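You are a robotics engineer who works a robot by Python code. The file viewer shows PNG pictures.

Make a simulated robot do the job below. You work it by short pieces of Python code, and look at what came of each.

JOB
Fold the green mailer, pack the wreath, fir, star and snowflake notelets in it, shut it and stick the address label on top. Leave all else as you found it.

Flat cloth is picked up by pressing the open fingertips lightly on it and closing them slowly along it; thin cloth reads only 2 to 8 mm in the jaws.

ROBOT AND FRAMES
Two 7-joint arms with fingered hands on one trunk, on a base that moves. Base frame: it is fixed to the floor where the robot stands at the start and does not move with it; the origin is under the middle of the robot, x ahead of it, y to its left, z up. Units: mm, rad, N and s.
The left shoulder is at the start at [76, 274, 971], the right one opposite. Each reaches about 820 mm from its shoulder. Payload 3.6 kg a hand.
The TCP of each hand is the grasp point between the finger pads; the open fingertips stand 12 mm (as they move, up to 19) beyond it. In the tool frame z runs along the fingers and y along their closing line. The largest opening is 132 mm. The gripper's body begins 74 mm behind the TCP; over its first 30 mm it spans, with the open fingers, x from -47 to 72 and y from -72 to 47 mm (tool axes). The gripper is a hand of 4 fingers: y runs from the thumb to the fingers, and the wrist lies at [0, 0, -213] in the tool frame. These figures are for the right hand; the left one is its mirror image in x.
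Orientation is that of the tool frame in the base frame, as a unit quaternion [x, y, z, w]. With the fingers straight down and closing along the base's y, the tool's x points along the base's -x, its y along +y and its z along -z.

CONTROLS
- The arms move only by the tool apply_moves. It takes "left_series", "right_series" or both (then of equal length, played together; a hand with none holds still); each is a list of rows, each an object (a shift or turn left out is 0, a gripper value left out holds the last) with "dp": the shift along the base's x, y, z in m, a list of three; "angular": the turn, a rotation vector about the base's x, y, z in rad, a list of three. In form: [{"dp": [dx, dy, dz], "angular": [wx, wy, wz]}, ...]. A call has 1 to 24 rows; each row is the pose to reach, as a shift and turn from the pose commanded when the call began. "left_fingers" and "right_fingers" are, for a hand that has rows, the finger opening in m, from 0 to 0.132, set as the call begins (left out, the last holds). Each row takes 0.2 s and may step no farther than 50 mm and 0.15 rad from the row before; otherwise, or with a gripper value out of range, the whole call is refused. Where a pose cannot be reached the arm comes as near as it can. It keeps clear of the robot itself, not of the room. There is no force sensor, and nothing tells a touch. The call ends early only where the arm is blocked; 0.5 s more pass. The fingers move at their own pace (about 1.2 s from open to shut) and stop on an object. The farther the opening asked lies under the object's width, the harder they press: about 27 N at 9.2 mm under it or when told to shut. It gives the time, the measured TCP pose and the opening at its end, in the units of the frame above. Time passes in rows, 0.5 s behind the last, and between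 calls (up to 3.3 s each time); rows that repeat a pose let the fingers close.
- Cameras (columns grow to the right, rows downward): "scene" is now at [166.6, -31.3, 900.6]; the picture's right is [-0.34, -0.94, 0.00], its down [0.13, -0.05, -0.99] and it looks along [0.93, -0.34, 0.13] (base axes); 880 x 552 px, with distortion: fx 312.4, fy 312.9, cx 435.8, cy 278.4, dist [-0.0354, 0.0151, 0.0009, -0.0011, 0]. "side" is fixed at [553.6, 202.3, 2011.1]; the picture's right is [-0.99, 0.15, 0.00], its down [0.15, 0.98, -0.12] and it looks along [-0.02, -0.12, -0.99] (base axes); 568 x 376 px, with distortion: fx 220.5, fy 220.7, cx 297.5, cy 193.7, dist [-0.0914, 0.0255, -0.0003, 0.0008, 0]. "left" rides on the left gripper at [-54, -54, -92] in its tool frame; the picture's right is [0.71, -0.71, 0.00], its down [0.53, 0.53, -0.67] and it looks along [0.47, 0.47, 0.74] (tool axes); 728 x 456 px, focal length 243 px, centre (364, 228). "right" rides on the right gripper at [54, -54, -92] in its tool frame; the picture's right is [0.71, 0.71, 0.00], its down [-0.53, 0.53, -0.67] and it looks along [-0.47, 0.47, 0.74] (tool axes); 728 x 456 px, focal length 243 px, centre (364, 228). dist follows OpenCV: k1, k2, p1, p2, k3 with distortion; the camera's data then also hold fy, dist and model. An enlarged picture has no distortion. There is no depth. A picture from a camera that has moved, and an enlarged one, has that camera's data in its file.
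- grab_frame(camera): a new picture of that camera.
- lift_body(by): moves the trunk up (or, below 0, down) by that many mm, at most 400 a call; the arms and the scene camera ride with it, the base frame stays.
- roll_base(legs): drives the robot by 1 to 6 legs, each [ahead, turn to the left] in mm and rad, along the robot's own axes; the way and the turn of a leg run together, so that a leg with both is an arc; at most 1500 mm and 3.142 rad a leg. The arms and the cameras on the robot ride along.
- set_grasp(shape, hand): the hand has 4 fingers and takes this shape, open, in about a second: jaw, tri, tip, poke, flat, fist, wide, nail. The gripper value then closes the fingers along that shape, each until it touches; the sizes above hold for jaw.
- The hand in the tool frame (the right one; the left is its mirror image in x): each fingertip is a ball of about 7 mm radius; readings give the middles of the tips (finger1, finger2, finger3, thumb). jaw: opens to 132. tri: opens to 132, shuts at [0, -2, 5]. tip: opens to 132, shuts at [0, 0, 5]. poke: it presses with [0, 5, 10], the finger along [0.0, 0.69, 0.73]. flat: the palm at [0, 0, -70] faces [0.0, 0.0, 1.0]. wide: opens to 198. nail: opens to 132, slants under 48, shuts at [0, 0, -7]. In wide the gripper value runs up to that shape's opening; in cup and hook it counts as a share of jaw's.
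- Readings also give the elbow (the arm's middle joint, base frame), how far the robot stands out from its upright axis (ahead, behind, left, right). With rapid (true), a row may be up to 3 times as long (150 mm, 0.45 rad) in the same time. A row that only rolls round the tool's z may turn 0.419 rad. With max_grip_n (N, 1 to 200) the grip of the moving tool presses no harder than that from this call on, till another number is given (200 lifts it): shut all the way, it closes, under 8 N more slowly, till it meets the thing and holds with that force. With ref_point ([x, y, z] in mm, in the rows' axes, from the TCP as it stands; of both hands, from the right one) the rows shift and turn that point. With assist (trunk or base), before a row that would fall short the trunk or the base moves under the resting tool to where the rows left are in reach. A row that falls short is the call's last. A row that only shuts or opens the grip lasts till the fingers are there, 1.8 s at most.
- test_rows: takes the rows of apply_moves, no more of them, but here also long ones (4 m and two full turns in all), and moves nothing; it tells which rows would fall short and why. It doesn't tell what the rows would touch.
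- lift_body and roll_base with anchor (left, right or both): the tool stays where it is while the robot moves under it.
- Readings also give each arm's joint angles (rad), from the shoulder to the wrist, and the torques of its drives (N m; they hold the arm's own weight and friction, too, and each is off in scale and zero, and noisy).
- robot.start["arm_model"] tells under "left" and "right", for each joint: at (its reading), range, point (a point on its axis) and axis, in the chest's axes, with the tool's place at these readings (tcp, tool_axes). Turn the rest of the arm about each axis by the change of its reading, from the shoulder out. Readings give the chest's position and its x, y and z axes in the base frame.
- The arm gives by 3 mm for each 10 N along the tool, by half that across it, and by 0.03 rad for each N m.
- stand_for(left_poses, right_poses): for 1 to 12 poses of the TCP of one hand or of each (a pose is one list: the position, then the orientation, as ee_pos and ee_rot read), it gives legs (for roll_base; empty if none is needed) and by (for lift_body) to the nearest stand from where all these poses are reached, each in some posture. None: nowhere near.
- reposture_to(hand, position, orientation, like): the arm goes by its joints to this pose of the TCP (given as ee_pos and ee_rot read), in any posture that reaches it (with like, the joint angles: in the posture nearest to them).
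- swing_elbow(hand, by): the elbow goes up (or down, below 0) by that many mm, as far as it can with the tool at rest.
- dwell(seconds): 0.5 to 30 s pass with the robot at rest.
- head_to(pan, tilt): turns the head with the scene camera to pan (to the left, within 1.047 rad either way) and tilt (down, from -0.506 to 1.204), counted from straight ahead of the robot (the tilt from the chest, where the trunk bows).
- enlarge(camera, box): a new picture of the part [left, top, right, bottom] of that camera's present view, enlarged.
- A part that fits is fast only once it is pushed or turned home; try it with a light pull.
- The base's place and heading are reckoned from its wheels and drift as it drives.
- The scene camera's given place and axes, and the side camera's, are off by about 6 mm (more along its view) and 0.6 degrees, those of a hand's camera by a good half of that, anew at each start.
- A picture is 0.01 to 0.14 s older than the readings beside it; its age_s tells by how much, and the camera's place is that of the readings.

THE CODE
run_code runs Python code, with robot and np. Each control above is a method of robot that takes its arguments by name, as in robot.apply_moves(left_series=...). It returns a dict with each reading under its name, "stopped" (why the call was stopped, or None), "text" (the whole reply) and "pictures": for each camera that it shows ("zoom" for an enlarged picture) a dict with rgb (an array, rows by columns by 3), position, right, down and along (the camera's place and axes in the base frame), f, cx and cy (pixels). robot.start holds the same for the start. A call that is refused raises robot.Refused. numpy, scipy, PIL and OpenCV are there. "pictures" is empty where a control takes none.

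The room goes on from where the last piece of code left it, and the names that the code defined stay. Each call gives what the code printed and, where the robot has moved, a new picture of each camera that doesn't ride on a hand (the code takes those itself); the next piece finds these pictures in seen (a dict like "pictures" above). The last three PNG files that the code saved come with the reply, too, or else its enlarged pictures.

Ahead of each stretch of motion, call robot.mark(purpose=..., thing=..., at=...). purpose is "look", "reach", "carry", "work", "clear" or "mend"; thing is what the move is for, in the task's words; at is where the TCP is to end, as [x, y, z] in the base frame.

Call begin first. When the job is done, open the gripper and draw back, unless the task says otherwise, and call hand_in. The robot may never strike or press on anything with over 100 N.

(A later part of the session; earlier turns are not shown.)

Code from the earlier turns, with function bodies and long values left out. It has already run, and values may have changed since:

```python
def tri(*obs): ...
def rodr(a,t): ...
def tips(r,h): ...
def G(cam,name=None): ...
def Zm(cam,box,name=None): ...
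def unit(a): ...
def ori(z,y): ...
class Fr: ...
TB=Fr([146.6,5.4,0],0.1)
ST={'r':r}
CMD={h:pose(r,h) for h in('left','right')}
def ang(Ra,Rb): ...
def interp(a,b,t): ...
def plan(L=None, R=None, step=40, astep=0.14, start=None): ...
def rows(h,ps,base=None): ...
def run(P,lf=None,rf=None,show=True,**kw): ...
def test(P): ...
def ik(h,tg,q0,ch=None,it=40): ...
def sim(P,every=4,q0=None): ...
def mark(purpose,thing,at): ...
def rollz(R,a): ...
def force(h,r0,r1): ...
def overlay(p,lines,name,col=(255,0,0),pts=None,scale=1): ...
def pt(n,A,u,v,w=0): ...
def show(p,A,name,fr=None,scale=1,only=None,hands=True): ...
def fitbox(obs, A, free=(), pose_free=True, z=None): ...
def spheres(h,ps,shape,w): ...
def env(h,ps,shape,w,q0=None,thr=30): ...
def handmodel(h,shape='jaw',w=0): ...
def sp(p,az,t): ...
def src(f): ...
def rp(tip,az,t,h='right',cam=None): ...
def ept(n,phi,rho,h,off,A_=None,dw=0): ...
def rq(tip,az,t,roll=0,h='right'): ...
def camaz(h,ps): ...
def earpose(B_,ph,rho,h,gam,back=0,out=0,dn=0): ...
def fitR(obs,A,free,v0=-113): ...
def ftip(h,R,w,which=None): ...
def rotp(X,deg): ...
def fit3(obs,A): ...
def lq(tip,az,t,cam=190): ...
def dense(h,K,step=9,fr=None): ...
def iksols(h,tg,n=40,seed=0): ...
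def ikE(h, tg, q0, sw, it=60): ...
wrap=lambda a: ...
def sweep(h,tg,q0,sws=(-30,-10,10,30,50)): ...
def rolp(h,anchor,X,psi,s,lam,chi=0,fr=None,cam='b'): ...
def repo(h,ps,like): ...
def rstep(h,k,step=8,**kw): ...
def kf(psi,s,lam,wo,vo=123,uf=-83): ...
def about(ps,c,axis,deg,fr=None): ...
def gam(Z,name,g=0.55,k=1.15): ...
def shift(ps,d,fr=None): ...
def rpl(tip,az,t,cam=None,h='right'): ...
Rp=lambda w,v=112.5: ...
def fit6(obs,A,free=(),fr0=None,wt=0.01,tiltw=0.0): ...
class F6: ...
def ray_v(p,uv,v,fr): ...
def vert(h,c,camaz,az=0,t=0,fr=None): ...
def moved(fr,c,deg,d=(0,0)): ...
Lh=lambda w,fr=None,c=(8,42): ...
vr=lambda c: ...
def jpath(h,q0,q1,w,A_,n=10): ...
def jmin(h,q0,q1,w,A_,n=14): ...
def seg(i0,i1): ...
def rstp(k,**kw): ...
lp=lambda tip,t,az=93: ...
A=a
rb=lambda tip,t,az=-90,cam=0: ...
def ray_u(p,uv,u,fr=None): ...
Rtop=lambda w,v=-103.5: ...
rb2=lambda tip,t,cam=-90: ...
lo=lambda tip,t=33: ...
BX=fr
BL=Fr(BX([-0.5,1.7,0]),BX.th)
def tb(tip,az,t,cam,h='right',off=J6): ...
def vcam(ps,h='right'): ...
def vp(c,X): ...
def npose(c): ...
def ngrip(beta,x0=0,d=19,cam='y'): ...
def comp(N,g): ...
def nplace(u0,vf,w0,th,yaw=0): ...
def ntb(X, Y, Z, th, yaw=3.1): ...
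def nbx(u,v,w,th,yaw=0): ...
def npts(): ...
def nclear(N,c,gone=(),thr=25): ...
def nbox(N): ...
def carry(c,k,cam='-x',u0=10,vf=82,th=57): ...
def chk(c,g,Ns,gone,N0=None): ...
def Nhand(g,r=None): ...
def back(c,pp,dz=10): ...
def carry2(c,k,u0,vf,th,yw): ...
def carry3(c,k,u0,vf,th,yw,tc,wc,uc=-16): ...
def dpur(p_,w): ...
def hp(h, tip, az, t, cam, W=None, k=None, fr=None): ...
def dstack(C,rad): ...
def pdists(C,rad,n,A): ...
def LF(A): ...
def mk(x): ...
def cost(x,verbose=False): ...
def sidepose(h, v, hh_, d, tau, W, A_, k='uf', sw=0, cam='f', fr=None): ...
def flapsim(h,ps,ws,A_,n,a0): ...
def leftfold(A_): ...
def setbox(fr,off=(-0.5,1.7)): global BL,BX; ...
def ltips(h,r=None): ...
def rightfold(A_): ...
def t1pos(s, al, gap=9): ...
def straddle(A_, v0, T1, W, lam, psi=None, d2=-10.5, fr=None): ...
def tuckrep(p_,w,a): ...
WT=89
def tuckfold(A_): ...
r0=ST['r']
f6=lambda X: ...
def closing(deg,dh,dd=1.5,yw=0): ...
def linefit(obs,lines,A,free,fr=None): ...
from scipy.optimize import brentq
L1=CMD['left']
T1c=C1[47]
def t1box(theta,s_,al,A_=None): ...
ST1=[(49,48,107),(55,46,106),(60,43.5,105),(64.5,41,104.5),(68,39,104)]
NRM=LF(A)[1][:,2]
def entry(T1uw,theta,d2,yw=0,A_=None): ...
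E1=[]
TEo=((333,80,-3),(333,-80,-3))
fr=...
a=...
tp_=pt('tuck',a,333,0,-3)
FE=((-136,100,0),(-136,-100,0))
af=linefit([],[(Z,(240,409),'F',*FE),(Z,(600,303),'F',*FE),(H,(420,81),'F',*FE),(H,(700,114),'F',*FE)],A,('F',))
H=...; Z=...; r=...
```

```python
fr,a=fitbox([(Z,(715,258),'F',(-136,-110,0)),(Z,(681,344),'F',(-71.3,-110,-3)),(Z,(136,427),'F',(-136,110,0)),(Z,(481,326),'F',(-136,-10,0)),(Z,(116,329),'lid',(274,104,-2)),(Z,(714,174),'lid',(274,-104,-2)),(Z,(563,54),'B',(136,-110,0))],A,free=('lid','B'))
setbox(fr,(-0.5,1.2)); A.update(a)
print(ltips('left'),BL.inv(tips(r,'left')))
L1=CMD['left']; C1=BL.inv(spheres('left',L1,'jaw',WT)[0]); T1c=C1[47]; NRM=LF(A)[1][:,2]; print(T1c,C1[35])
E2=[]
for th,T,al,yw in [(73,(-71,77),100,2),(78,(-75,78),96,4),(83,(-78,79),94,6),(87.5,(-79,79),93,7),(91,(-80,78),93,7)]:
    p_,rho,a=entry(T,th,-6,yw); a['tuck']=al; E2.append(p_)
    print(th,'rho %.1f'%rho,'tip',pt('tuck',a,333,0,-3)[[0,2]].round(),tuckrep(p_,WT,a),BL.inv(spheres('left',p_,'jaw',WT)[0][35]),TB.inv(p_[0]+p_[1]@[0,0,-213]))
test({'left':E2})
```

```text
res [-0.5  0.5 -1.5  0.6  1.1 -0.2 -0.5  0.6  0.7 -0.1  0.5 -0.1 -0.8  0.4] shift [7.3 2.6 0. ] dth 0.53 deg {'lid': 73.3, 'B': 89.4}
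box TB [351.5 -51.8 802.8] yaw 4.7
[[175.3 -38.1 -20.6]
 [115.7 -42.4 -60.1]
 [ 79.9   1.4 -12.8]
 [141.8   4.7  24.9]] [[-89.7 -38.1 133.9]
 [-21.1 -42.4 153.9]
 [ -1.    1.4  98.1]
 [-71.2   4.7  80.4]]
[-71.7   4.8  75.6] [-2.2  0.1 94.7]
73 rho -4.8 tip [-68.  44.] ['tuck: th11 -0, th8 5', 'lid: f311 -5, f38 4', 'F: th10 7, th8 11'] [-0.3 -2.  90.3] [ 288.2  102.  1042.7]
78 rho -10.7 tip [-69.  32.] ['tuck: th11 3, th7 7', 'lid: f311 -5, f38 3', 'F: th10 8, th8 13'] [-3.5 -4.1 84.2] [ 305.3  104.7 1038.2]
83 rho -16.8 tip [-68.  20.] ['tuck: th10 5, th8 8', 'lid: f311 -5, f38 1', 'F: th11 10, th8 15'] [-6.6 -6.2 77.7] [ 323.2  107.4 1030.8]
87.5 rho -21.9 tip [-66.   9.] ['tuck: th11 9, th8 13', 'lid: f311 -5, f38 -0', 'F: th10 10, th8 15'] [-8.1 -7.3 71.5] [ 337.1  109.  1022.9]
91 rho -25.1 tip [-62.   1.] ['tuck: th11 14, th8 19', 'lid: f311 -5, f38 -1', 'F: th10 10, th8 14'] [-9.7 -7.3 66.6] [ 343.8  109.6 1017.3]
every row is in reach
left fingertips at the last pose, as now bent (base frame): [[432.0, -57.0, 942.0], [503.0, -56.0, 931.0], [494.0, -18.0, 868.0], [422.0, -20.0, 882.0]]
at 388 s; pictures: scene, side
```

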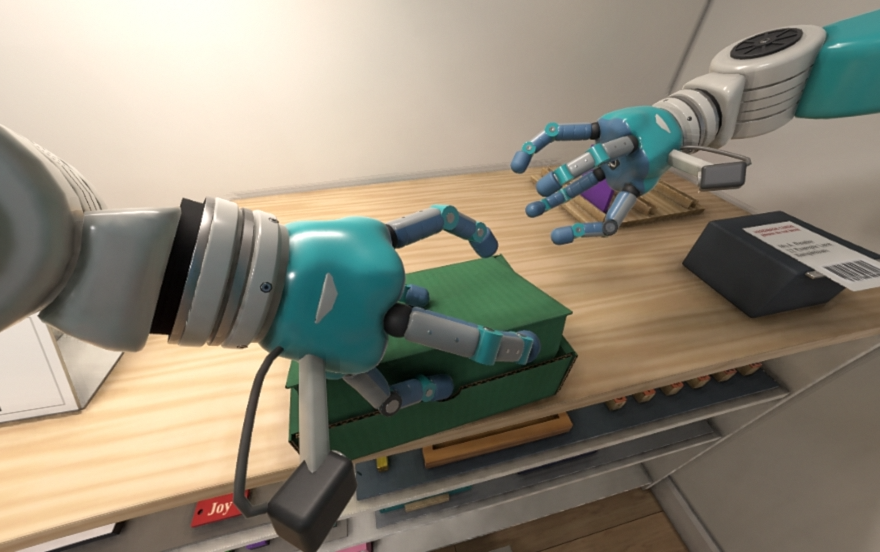

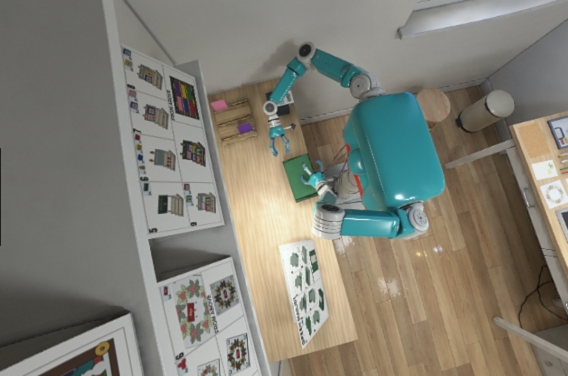

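```python
mark('work','lid of the mailer',E2[3][0])
r=run({'left':E2[:4]})
A.update(lid=89+90-A['B'],tuck=93)
print(ltips('left'),force('left',r0,r),r['left_fingertips'])
Z=Zm('scene',[240,230,640,490]); gam(Z,'a.png'); H=G('left'); gam(H,'b.png'); H2=G('right'); gam(H2,'c.png')
```

```text
L tcp [-41.7 -14.6 109.4] err [1.4 0.4 0.9] aerr 0.005 w 88.0 q [1.58, 0.5, -2.07, 1.9, 1.63, 0.22, 0.63] elb [ 354.6  315.  1232.1]
   tau [8.81, 4.4, 2.27, -1.36, -0.08, -0.18, 0.41]
R tcp [  60.8 -142.5  136.7] err [0.4 1.4 0.6] aerr 0.003 w 65.3 q [0.72, 1.14, -1.07, 1.69, 2.52, -0.83, -0.76] elb [ 196.8 -536.8 1131.2]
   tau [13.09, 7.77, 7.19, 0.93, 0.67, 0.01, -0.09]
t 389.6 chest [151.5, 4.7, 1215.5] stopped None
[[150.8 -33.8 -75.8]
 [ 80.3 -45.3 -70.4]
 [ 80.1  -7.2 -10.3]
 [149.4   5.2 -15.3]] [2.4 3.2 7.7] [[-50.7, 0.1, 5.6], [-0.3, 51.0, 5.1], [49.3, 0.0, 5.2], [0.3, -50.8, 4.9]]
at 390 s; pictures: scene, side, a.png, b.png, c.png
```

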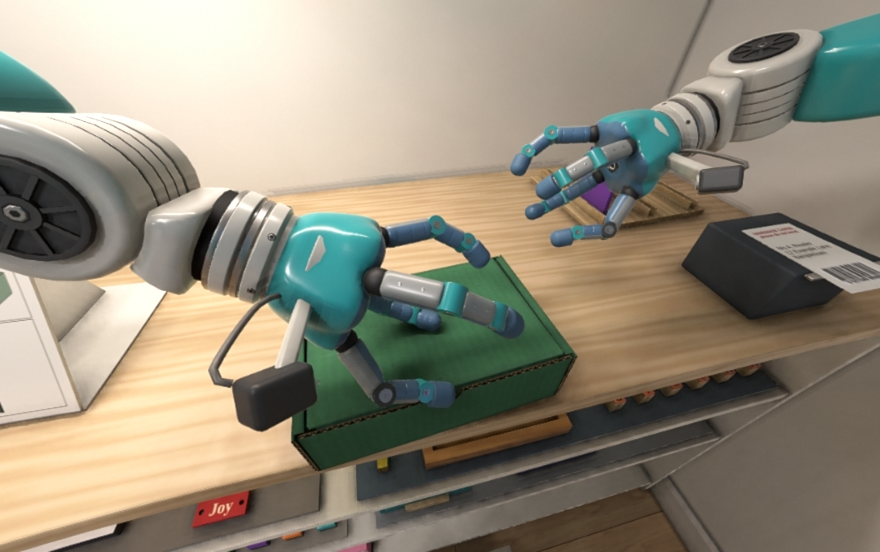

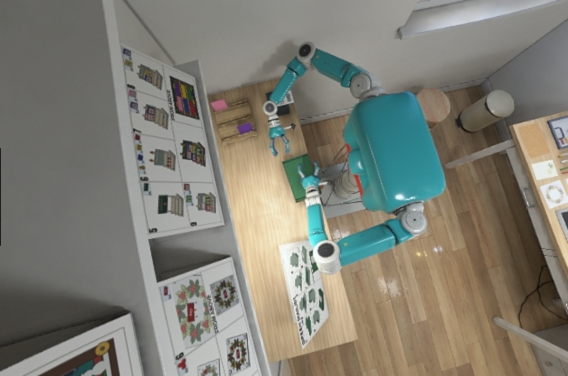

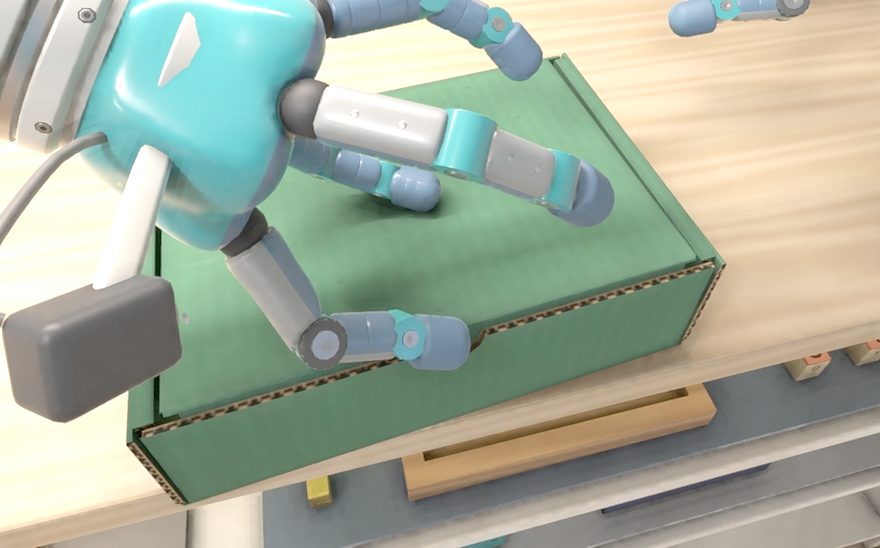

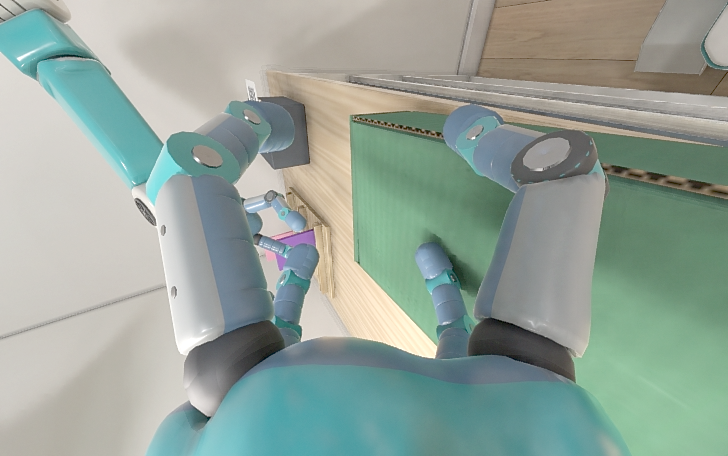

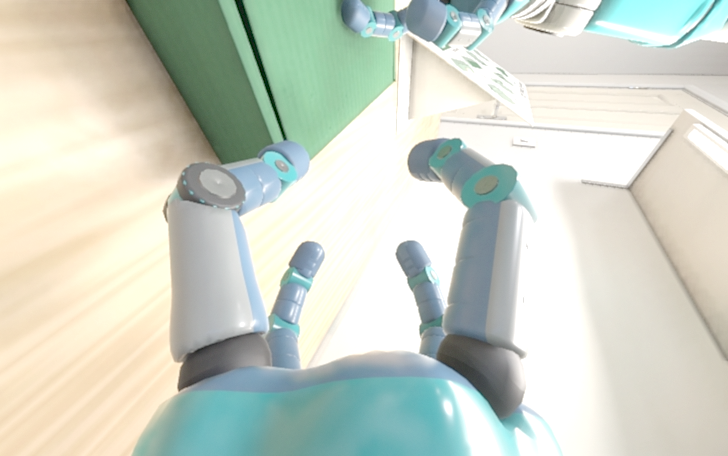

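```python
Z1=Zm('scene',[480,300,600,400]); gam(Z1,'a.png'); Z2=Zm('scene',[670,190,880,330]); gam(Z2,'b.png',g=0.7,k=1.0); Z3=Zm('left',[300,80,480,280]); gam(Z3,'c.png')
print(BL.inv(tips(r,'left')))
```

```text
[[-77.5 -33.8 140.4]
 [ -7.1 -45.3 133.8]
 [ -7.9  -7.2  73.7]
 [-77.1   5.2  79.9]]
at 390 s; pictures: a.png, b.png, c.png
```

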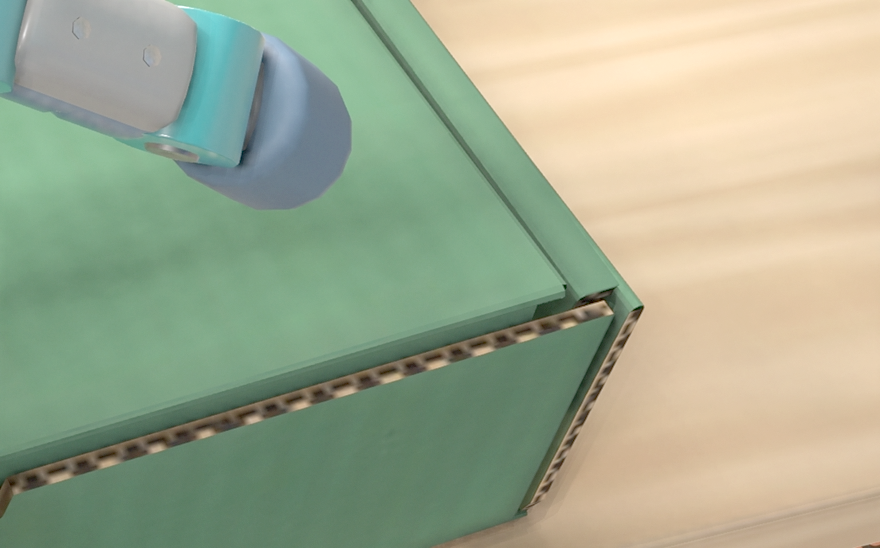

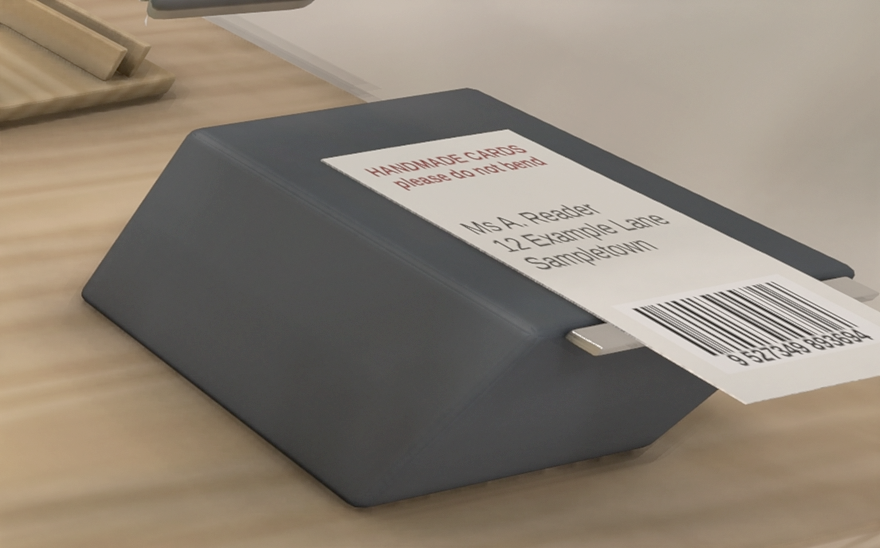

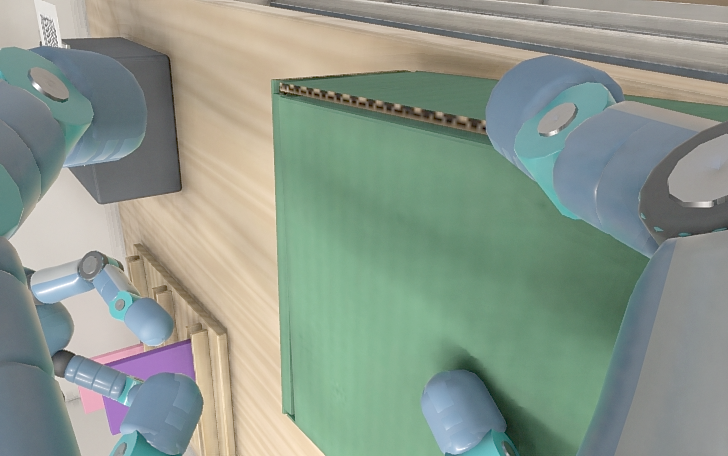

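```python
LB0=(TB([286.4,-505.4,872.3]),TB.R@rodr([0,0,1],np.radians(-0.3)))
def lgrip(x,y,gam_,pit,cam='u'):
    g_,p_=np.radians([gam_,pit]); z=np.array([np.cos(g_)*np.cos(p_),np.sin(g_)*np.cos(p_),-np.sin(p_)])
    up=unit(np.array([0,0,1.])-z*z[2]); cd={'u':up,'l':np.cross(up,z),'r':-np.cross(up,z)}[cam]
    R=rollz(ori(z,-cd),np.radians(-45)); return np.array([x,y,0.])-R@[0,0,5.2],R
qn=np.array(ST['r']['right_joint angles'])
for gm,pit in [(20,10),(30,12),(30,25)]:
  for cam in 'ulr':
    g=lgrip(10,6,gm,pit,cam); pk=comp(LB0,g); pre=(pk[0]-pk[1][:,2]*45,pk[1])
    mid=interp(CMD['right'],pre,0.5); mid=(TB([300,-350,950]),mid[1])
    P=plan(R=[mid,pre,pk],step=30,astep=0.1)['right']
    print(gm,pit,cam,'rot %.0f'%np.degrees(ang(CMD['right'][1],pk[1])),end=' '); q=env('right',P,'jaw',40,thr=30); _,e,pts=ik('right',pk,q); print('    q',np.round(q,2).tolist(),'elb',TB.inv(pts[3]),'wr',TB.inv(pts[5]))
```

```text
20 10 u rot 124 right ik err 0.0 joint margins [0.33, 1.18, 1.54, 0.61, 0.0, 1.13, 2.15] {'disp': '14@23 f111', 'label': '5@18 f211'}
    q [-0.71, 0.8, 0.16, 1.73, 2.84, -0.6, 0.22] elb [-145.4 -495.3 1053.4] wr [  94.2 -571.9  910.1]
20 10 l rot 71 right ik err 0.2 joint margins [0.32, 1.1, 1.55, 0.42, 0.0, 1.27, 1.64] {'disp': '14@15 f211', 'label': '5@10 f310', 'wallR': '26@4 arm3'}
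    q [-0.71, 0.8, 0.16, 1.73, 2.84, -0.6, -1.35] elb [-145.5 -495.2 1053.3] wr [  94.3 -571.9  910.2]
20 10 r rot 163 right ik err 0.1 joint margins [1.58, 0.58, 0.55, 0.04, 0.4, 0.6, 2.02] {'disp': '14@31 th11', 'label': '5@31 f311', 'wallR': '24@28 arm3'}
    q [0.49, 1.57, -1.97, 1.76, -1.73, -1.31, 0.63] elb [  80.8 -592.2 1198.6] wr [  94.2 -571.8  910.1]
30 12 u rot 118 right ik err 0.0 joint margins [0.39, 1.25, 1.53, 0.62, 0.01, 1.07, 2.18] {'disp': '11@23 f111', 'label': '1@18 f210', 'wallR': '6@21 wrist'}
    q [-0.66, 0.92, 0.12, 1.63, 2.82, -0.76, 0.27] elb [-120.6 -523.3 1070.6] wr [ 111.1 -605.2  917.6]
30 12 l rot 61 right ik err 0.1 joint margins [0.37, 1.09, 1.55, 0.47, 0.0, 1.14, 1.67] {'disp': '11@15 f211', 'label': '3@11 f311', 'wallR': '6@13 wrist'}
    q [-0.66, 0.93, 0.11, 1.63, 2.83, -0.76, -1.31] elb [-120.  -524.7 1072.3] wr [ 111.2 -605.2  917.7]
30 12 r rot 165 right ik err 79.1 joint margins [1.46, 0.59, 0.06, 0.13, 0.0, 0.5, 0.23] {'disp': '11@31 th11', 'label': '5@31 f311', 'wallR': '6@29 wrist'}
    q [0.84, 1.5, -2.42, 1.65, 1.34, 1.42, -2.41] elb [ 124.4 -582.9 1206. ] wr [ 111.1 -605.1  917.6]
30 25 u rot 122 right ik err 0.0 joint margins [0.24, 1.21, 1.53, 0.53, 0.0, 1.21, 2.23] {'disp': '8@23 f111', 'label': '2@22 f211', 'wallR': '15@21 wrist'}
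    q [-0.75, 1.15, 0.07, 1.78, 2.83, -0.52, 0.37] elb [-107.8 -558.  1132.3] wr [ 124.7 -597.4  964.4]
30 25 l rot 59 right ik err 0.1 joint margins [0.24, 1.03, 1.53, 0.42, 0.01, 1.26, 1.79] {'disp': '8@15 f211', 'label': '2@14 f311', 'wallR': '15@13 wrist'}
    q [-0.75, 1.15, 0.07, 1.78, 2.83, -0.52, -1.19] elb [-108.  -557.8 1132.1] wr [ 124.8 -597.5  964.5]
30 25 r rot 159 right ik err 33.5 joint margins [0.99, 0.52, 0.59, 0.18, 0.0, 0.99, 0.12] {'disp': '8@29 th11', 'label': '2@28 f111', 'wallR': '15@27 wrist'}
    q [0.59, 1.73, -1.94, 1.82, 1.17, 0.93, -2.33] elb [  67.7 -593.1 1248.3] wr [ 124.7 -597.3  964.4]
at 390 s; pictures: none, as the robot has not moved
```

```python
g=lgrip(10,6,21,10,'l'); pk=comp(LB0,g); pre=(pk[0]-pk[1][:,2]*45,pk[1])
mid=interp(CMD['right'],pre,0.5); mid=(TB([290,-340,955]),mid[1])
for push in (0,60,110):
    B_=Fr(TB([351.5+push,-52,802.8]),TB.th)
    Lp=(B_([-54,0,65+25]),B_.R@rodr([0,1,0],np.radians(14))); pl=comp(Lp,g)
    up=(pk[0]+TB.R@[-30,0,60],pk[1]); ov=(pl[0]+[0,0,40],pl[1])
    txt=robot.test_rows(right_series=rows('right',[mid,pre,pk,up,ov,pl]))['text']
    print(push,'wrist',TB.inv(pl[0]+pl[1]@[0,0,-213]),txt.split('right fingertips')[0])
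    P=plan(R=[mid,pre,pk,up,ov,pl],step=30,astep=0.1); sim(P,every=6) if push==110 else None
```

```text
0 wrist [ 121.7 -123.   975.7] right hand would fall short: row 5 (row 5: joint 4, 5 at its end (1 is at the shoulder); short by 216.0 mm and 0.122 rad; another posture of the arm reaches the last pose; with assist the robot looks for a place from which the rows are in reach)

60 wrist [ 181.7 -123.   975.7] every row is in reach

110 wrist [ 231.7 -123.   975.7] right hand would fall short: row 6 (row 6: the arm would meet the other arm; short by 24.0 mm and 0.0 rad; the last pose is in reach with the trunk moved by -50.0 mm; with assist the robot looks for a place from which the rows are in reach)

r 0 tcp [ 404.3 -211.8  941.2] e 0.0 [0.61, 1.24, -1.02, 1.8, 2.55, -0.73, -0.8] elb [ 165.7 -555.5 1136.8] wr [ 388.3 -405.4 1028.3]
r 6 tcp [ 290. -340.  955.] e 0.2 [-0.68, 1.34, -0.02, 2.14, 2.84, -0.53, -1.22] elb [ -64.7 -581.5 1167.4] wr [ 173.2 -505.2 1021. ]
r 12 tcp [ 255.9 -491.7  891.6] e 0.0 [-0.83, 0.86, 0.2, 1.79, 2.86, -0.7, -1.36] elb [-164.8 -503.7 1087.1] wr [  67.4 -581.7  932.7]
r 18 tcp [ 261.6 -501.3  933.2] e 0.0 [-0.9, 0.84, 0.31, 1.92, 2.85, -0.6, -1.26] elb [-181.3 -497.3 1099.7] wr [  65.5 -575.5  970.3]
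r 24 tcp [ 318.3 -331.2  932.9] e 0.0 [-0.68, 0.92, -0.13, 2.34, 2.74, 0.12, -1.26] elb [-128.1 -517.5 1068.3] wr [ 126.6 -405.8  987.7]
r 30 tcp [ 375.  -161.2  932.6] e 0.0 [-0.09, 0.67, -0.72, 2.4, 2.79, 0.82, -1.48] elb [  14.7 -462.8  959.8] wr [ 189.2 -236.2 1004.7]
r 36 tcp [412.8 -47.8 892.4] e 0.0 [0.1, 0.32, -0.88, 2.08, 2.7, 0.93, -1.5] elb [  73.9 -358.3  916.1] wr [ 231.9 -123.1  975.7]
at 390 s; pictures: scene, side
```

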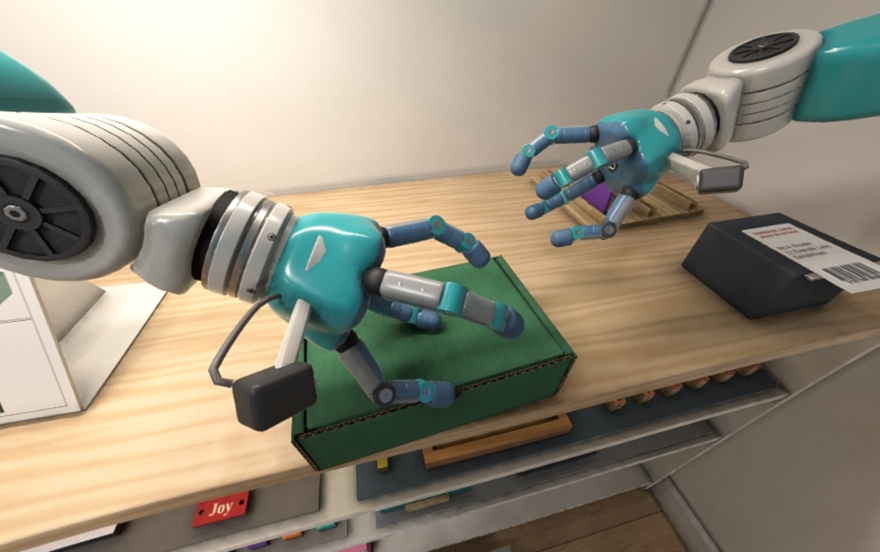

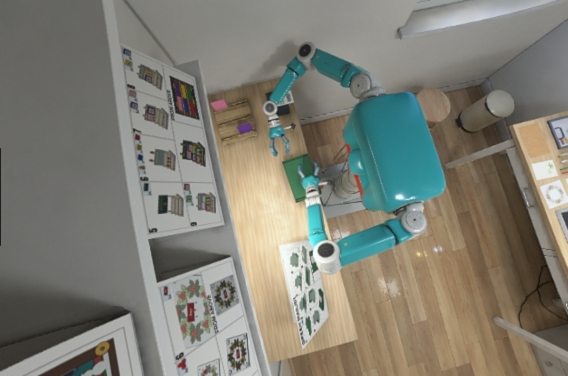

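```python
WP=101; Lc=CMD['left']
def put(R,k,W,pos,h='left'):   # pose with world rotation R whose fingertip k stands at pos (box frame)
    return BL(np.array(pos,float))-R@handmodel(h,'jaw',W)[12*k+11,:3],R
Ra=about(Lc,[0,0,0],[0,1,0],-10)[1]; Rb=about(about(Lc,[0,0,0],[0,1,0],-17),[0,0,0],[0,0,1],-6)[1]
La=put(about(Lc,[0,0,0],[0,1,0],-3)[1],2,WP,[-7,-7,69.5]); Lb=put(Ra,2,WP,[-8,-7,68.5]); Lc2=put(Rb,2,WP,[-9,-7,68])
a=dict(A,lid=91+90-A['B'],tuck=92)
for p_ in (La,Lb,Lc2): print(BL.inv(spheres('left',p_,'jaw',WP)[0][[35,47]]).round(1).tolist(),tuckrep(p_,WP,a))
Lend=about(Lc2,[0,0,0],[0,0,1],-4.7); Lend=(Lend[0]+TB.R@[108,0,0],Lend[1])
PLs=[La,Lb,Lc2]+[interp(Lc2,Lend,t) for t in (.05,.15,.3,.45,.6,.75,.88,.96,1)]
env('left',PLs,'jaw',WP,thr=60); sim({'left':PLs},every=3)
g=lgrip(10,6,21,10,'l'); pk=comp(LB0,g); pre=(pk[0]-pk[1][:,2]*38,pk[1])
mid=(TB([320,-320,945]),interp(CMD['right'],pre,0.5)[1]); mid2=(TB([248,-450,900]),interp(CMD['right'],pre,0.88)[1])
PRs=plan(R=[mid,mid2,pre],step=[40,40,25])['right']; print(len(PLs),len(PRs))
env('right',PRs,'jaw',44,thr=50); sim({'right':PRs},every=3)
n=max(len(PLs),len(PRs)); P={'left':PLs+[PLs[-1]]*(n-len(PLs)),'right':PRs+[PRs[-1]]*(n-len(PRs))}; test(P)
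```

```text
[[-7.0, -7.0, 69.5], [-86.5, 6.5, 73.7]] ['lid: f311 -2, f38 4', 'F: th11 10, th8 15']
[[-8.0, -7.0, 68.5], [-87.4, 6.5, 63.0]] ['tuck: th10 14, th8 17', 'lid: f311 -3, f38 4', 'F: th10 7, th8 10']
[[-9.0, -7.0, 68.0], [-85.3, 14.6, 52.9]] ['tuck: th7 10, th7 10', 'lid: f311 -3, f38 5', 'F: th7 3, th7 3']
left ik err 0.1 joint margins [1.22, 0.71, 0.21, 0.54, 0.72, 1.46, 2.01] {'table': '48@4 th11'}
l 0 tcp [304.8 -72.  911.3] e 0.1 [1.58, 0.48, -2.08, 1.92, 1.89, 0.24, 0.34] elb [ 354.8  308.8 1230.2] wr [ 326.3  106.8 1024.9]
l 3 tcp [298.7 -67.5 898.8] e 0.0 [1.72, 0.35, -2.26, 1.95, 2.05, 0.46, 0.05] elb [ 355.5  262.3 1258.9] wr [ 310.9  108.7 1017.7]
l 6 tcp [341.4 -65.6 898.8] e 0.0 [1.63, 0.44, -2.15, 1.8, 1.53, 0.28, 0.47] elb [ 355.9  295.3 1240.1] wr [ 359.4  110.1 1017.7]
l 9 tcp [387.3 -63.6 898.8] e 0.0 [1.73, 0.34, -2.31, 1.6, 1.22, 0.49, 0.91] elb [ 355.1  257.6 1261. ] wr [ 411.5  111.4 1017.7]
l 11 tcp [400.1 -63.  898.8] e 0.1 [1.74, 0.31, -2.35, 1.54, 1.17, 0.55, 0.99] elb [ 354.3  248.6 1262.5] wr [ 425.9  111.7 1017.7]
12 12
right ik err 0.2 joint margins [0.27, 1.14, 1.56, 0.4, 0.01, 1.3, 1.62] {'disp': '38@6 f37', 'label': '16@7 f38', 'wallR': '28@3 arm3', 'table': '50@11 f39'}
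r 0 tcp [ 402.7 -216.3  940.1] e 0.1 [0.58, 1.25, -1.0, 1.82, 2.57, -0.7, -0.82] elb [ 157.8 -559.2 1137.2] wr [ 379.5 -409.8 1026.1]
r 3 tcp [ 340.7 -294.1  943.8] e 0.0 [-0.17, 1.41, -0.45, 2.08, 2.81, -0.46, -1.12] elb [  21.3 -590.5 1153.7] wr [ 245.7 -470.7 1015.3]
r 6 tcp [ 284.  -385.   922.5] e 0.1 [-0.77, 1.12, 0.03, 2.05, 2.85, -0.52, -1.32] elb [-116.5 -551.9 1125.9] wr [ 130.4 -521.7  977.6]
r 9 tcp [ 250.9 -471.5  893.3] e 0.0 [-0.86, 0.85, 0.18, 1.86, 2.85, -0.66, -1.38] elb [-172.5 -499.1 1089.9] wr [  63.4 -563.4  934.8]
r 11 tcp [ 256.6 -514.5  879.8] e 0.0 [-0.8, 0.79, 0.22, 1.72, 2.85, -0.71, -1.35] elb [-165.5 -491.3 1069.3] wr [  60.5 -588.7  916.8]
every row is in reach
left fingertips at the last pose, as now bent (base frame): [[507.0, -35.0, 919.0], [577.0, -47.0, 932.0], [593.0, -9.0, 875.0], [525.0, 4.0, 860.0]]
right fingertips at the last pose, as now bent (base frame): [[451.0, -451.0, 907.0], [475.0, -501.0, 906.0], [466.0, -505.0, 852.0], [442.0, -455.0, 851.0]]
at 390 s; pictures: scene, side
```

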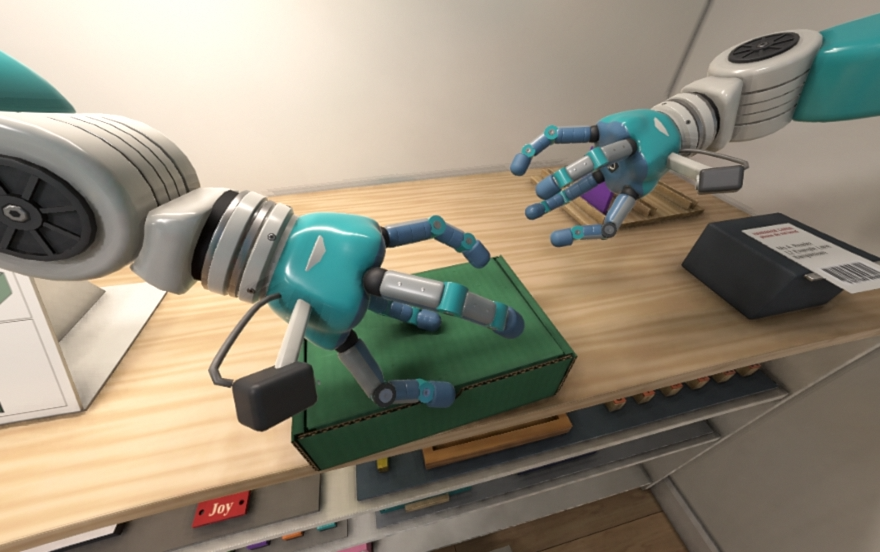

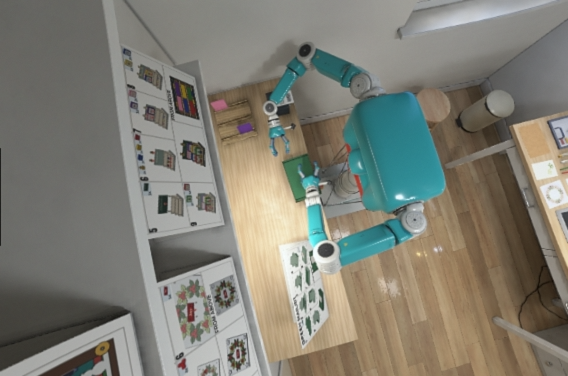

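```python
T=Zm('side',[280,0,500,146])
L_=[TB([[X,-685,z] for X in (-600,300)]) for z in (0,800,1100,1400)]+[TB([[X,-685,0],[X,-685,1500]]) for X in (0,-200,-400)]
overlay(gam(T,'a.png',g=0.7,k=1.0),L_,'b.png',pts=TB([[-116,-552,1126],[-172,-499,1090],[21,-590,1153]]),scale=1.6)
```

```text
at 390 s; pictures: a.png, b.png
```

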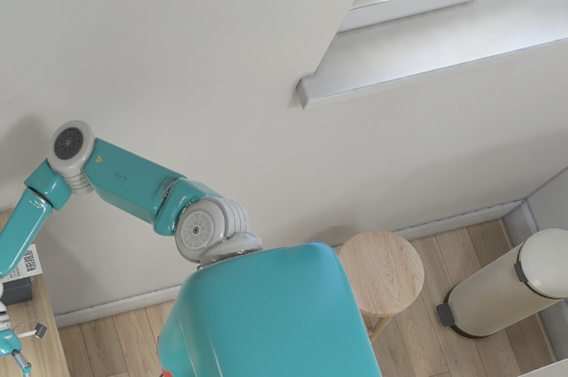

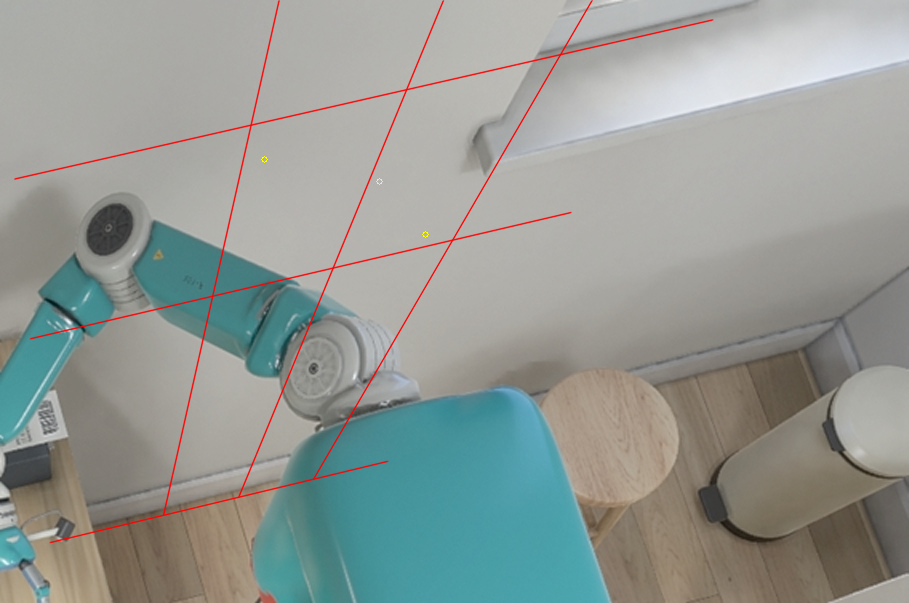

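```python
mark('work','lid of the mailer (press home, slide the mailer back from the edge)',Lend[0])
rL0=ST['r']; r=run(P,lf=WP,rf=44)
print(force('left',r0,r),BL.inv(tips(r,'left')))
def lrect(Lp,w=38.6,l=116.5): return [Lp[0]+np.array([(0,-w,0),(0,w,0),(l,w,2),(l,-w,2),(0,-w,0)])@Lp[1].T]
H=G('right'); overlay(H,lrect(LB0),'a.png',pts=tips(r,'right'),scale=1.5)
Z=Zm('scene',[240,150,640,420]); gam(Z,'b.png'); H2=G('left'); gam(H2,'c.png')
```

```text
Traceback (most recent call last):
  File "code330", line 3, in <module>
    rL0=ST['r']; r=run(P,lf=WP,rf=44)
                   ~~~^^^^^^^^^^^^^^^
  File "code21", line 55, in run
    r=robot.apply_moves(**a); ST['r']=r
Refused: row 3 steps farther than a row can; nothing moved
at 390 s; pictures: scene, side
```

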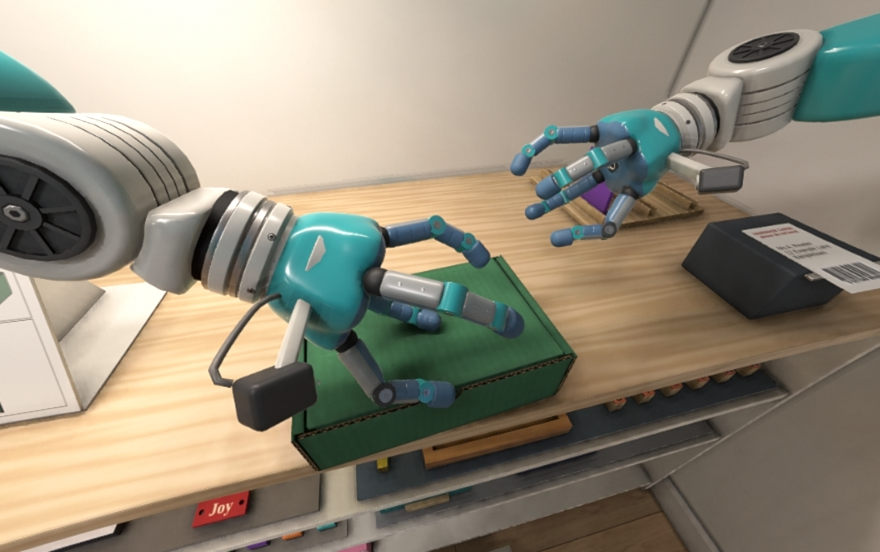

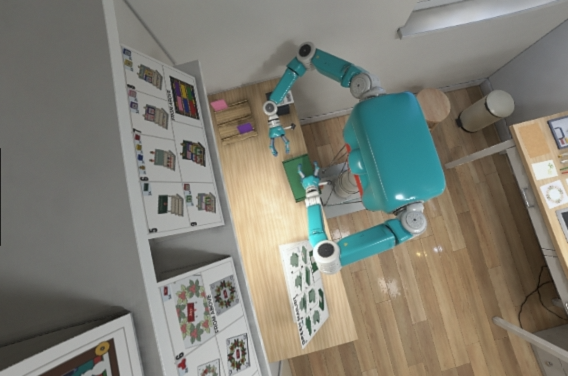

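```python
Lm=put(interp(Lb,Lc2,0.5)[1],2,WP,[-8.5,-7,68.2])
PLs=[La,Lb,Lm,Lc2]+[interp(Lc2,Lend,t) for t in (.05,.15,.3,.45,.6,.75,.88,.96,1)]
n=max(len(PLs),len(PRs)); P={'left':PLs+[PLs[-1]]*(n-len(PLs)),'right':PRs+[PRs[-1]]*(n-len(PRs))}
for h in P: print(h,max(ang(a_[1],b_[1]) for a_,b_ in zip([CMD[h]]+P[h],P[h])))
mark('work','lid of the mailer (press home, slide the mailer back from the edge)',Lend[0])
rL0=ST['r']; r=run(P,lf=WP,rf=44)
print(force('left',r0,r),BL.inv(tips(r,'left')))
def lrect(Lp,w=38.6,l=116.5): return [Lp[0]+np.array([(0,-w,0),(0,w,0),(l,w,2),(l,-w,2),(0,-w,0)])@Lp[1].T]
H=G('right'); overlay(H,lrect(LB0),'a.png',pts=tips(r,'right'),scale=1.5)
Z=Zm('scene',[240,150,640,420]); gam(Z,'b.png'); H2=G('left'); gam(H2,'c.png');
```

```text
left 0.12217304763960309
right 0.12240308621603403
L tcp [ 46.2 -15.3 100.3] err [-1.4 -0.2  4.3] aerr 0.010 w 102.0 q [1.73, 0.36, -2.29, 1.57, 1.11, 0.49, 1.01] elb [ 355.9  262.9 1261.7]
   tau [10.33, 5.37, 1.15, -3.83, 0.03, -0.36, 0.32]
R tcp [-133.4 -452.4   78.1] err [-1.2  1.   1.1] aerr 0.001 w 44.0 q [-0.75, 0.6, 0.4, 1.75, 2.46, -0.8, -1.05] elb [-170.4 -451.1 1025.7]
   tau [-4.99, 6.9, 5.07, 2.7, 0.65, -0.03, -0.01]
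t 392.9 chest [151.4, 6.0, 1211.8] stopped None
[-1.6 -0.1  6.8] [[ -5.2 -25.6 122.3]
 [ 69.1 -54.2 137. ]
 [ 98.7 -14.2  72.5]
 [ 22.9  12.1  57.4]]
at 393 s; pictures: scene, side, a.png, b.png, c.png
```

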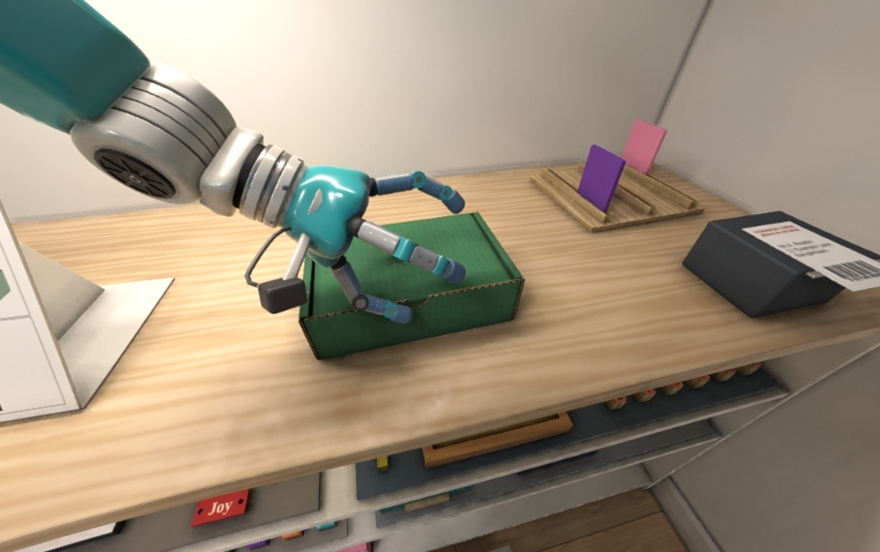

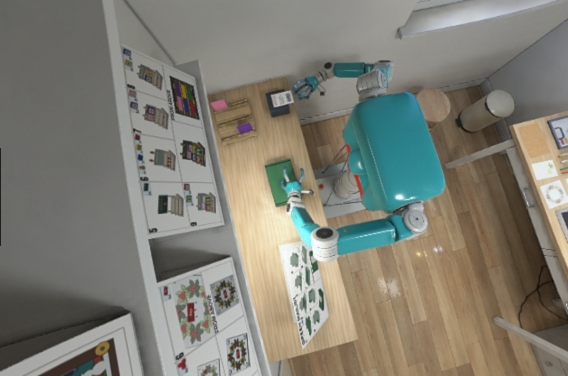

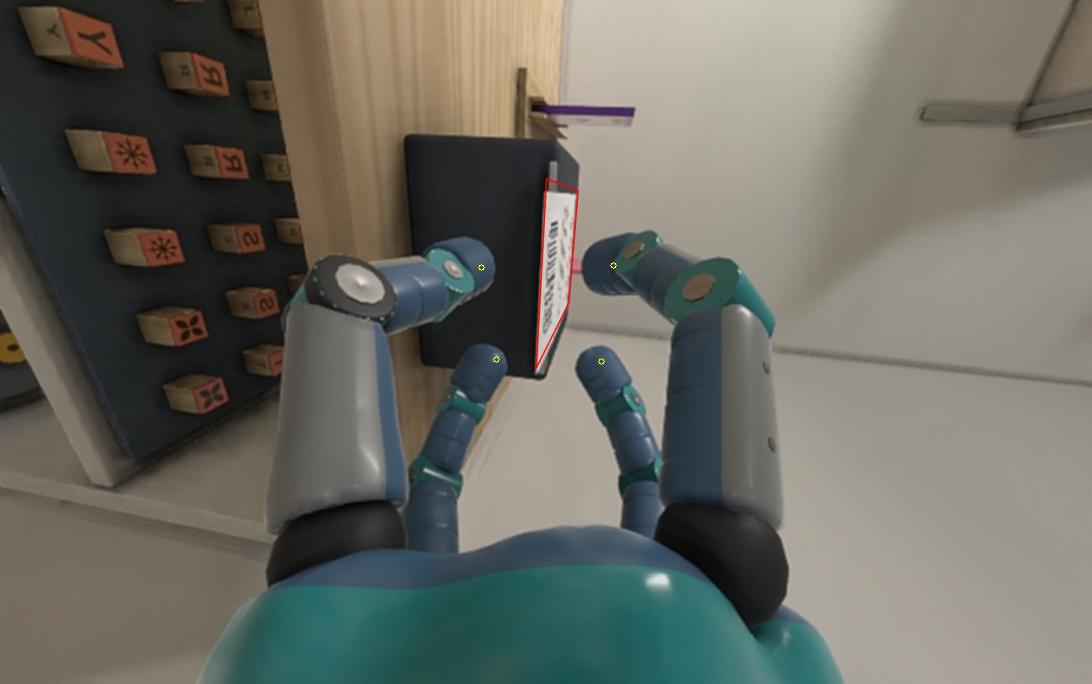

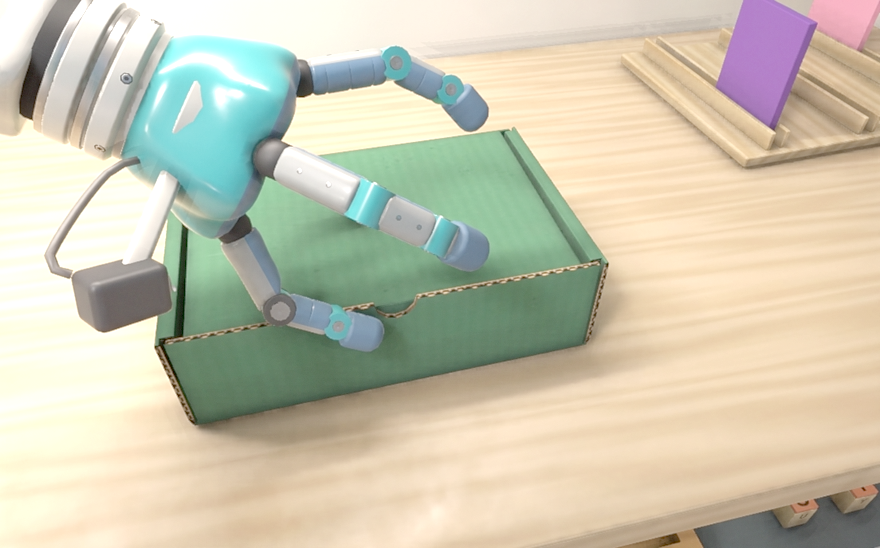

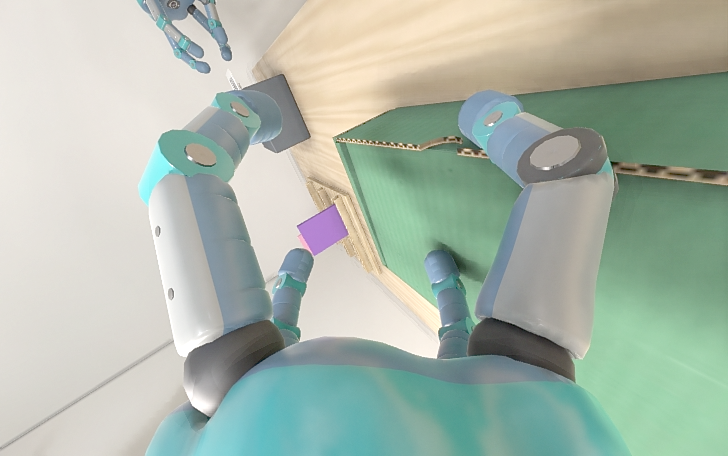

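```python
ZL=Zm('right',[320,95,420,265]); gam(ZL,'a.png',g=0.8,k=1.0); ZS=Zm('scene',[720,200,880,310]); gam(ZS,'b.png',g=0.8,k=1.0)
overlay(ZL,lrect(LB0),'c.png'); print(ZL['rgb'].shape)
```

```text
(456, 728, 3)
at 393 s; pictures: a.png, b.png, c.png
```

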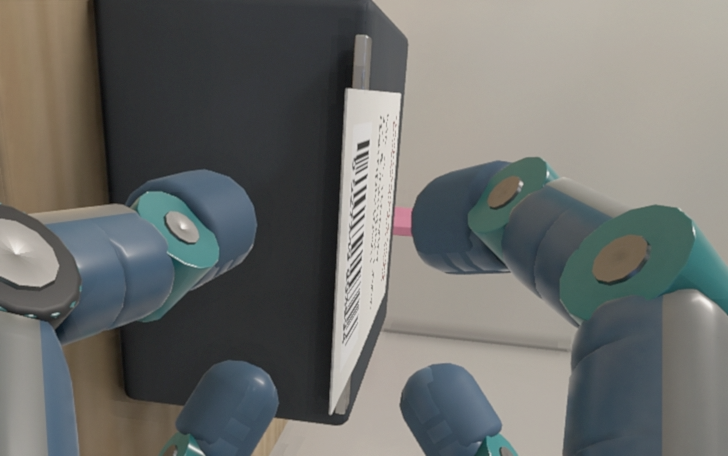

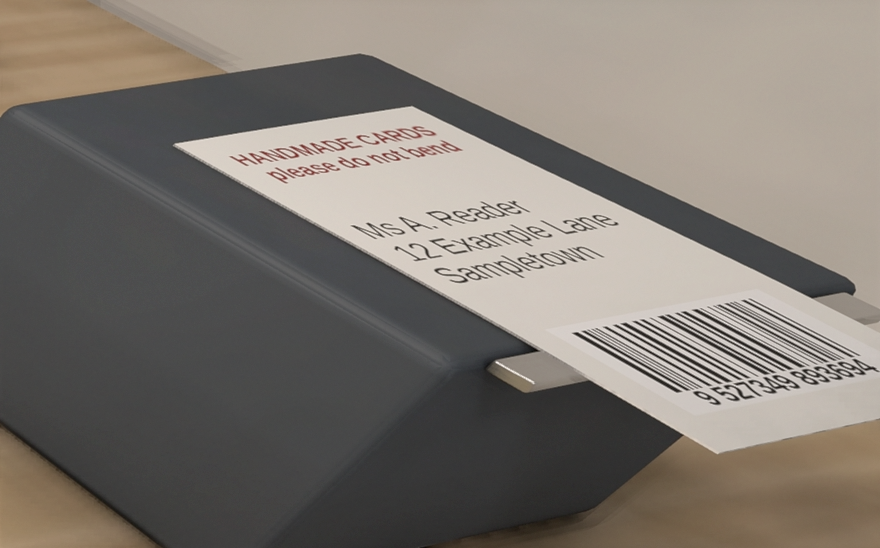

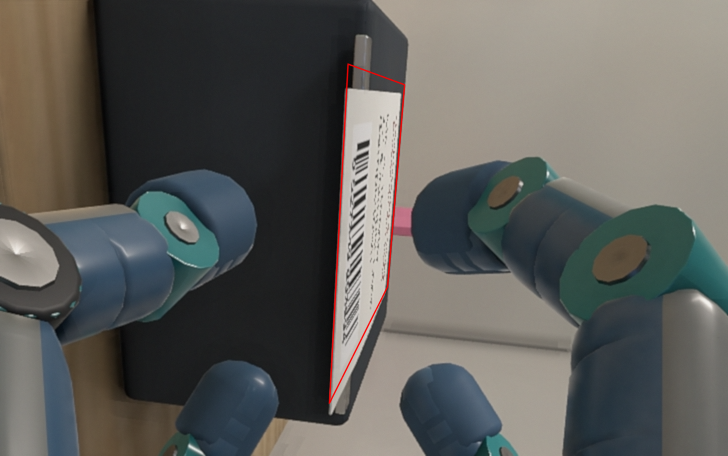

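```python
for nm,s_,h_ in [('near left',(718,453),(345,88)),('far left',(174,144),(401,93)),('bar front left top',(527,384),(362,35)),('far right',(413,107),(385,300))]:
    X,e=tri((ZS,*s_),(ZL,*h_)); print(nm,TB.inv(X),e)
T=Zm('side',[255,80,325,125]); gam(T,'a.png',g=0.9,k=1.0); overlay(T,lrect(LB0),'a.png',pts=tips(r,'right'))
B0=BX; BX=Fr(TB([459,-52,802.8]),TB.th); A.update(B=89,lid=92,tuck=90)
fr,a=fitbox([(Z,(163,339),'F',(-136,110,0)),(Z,(598,261),'F',(-136,-110,0)),(Z,(197,423),'F',(-71.3,110,-3)),(Z,(585,343),'F',(-71.3,-110,-3)),(Z,(416,295),'F',(-136,-10,0)),(Z,(374,302),'F',(-136,10,0)),(Z,(512,128),'B',(136,-110,-1))],A)
setbox(fr,(-0.5,1.2)); show(gam(Z,'b.png'),A,'b.png',only=['lid','F']); show(gam(H2,'c.png'),A,'c.png',only=['lid','F'])
```

```text
near left [ 291.1 -471.9  872.4] [1.2, 1.2]
far left [ 405.4 -470.7  873.9] [0.8, 0.8]
bar front left top [ 315.9 -459.5  871.7] [1.3, 1.3]
far right [ 408.1 -552.   873.1] [0.4, 0.4]
res [ 1.3 -0.2  0.1  0.6  1.8 -0.1 -2.1  1.9 -1.2 -0.3  0.7 -0.3 -1.3  1.2] shift [-3.8  1.4  0. ] dth 1.46 deg {}
box TB [455.2 -50.6 802.8] yaw 1.5
at 393 s; pictures: a.png, b.png, c.png
```

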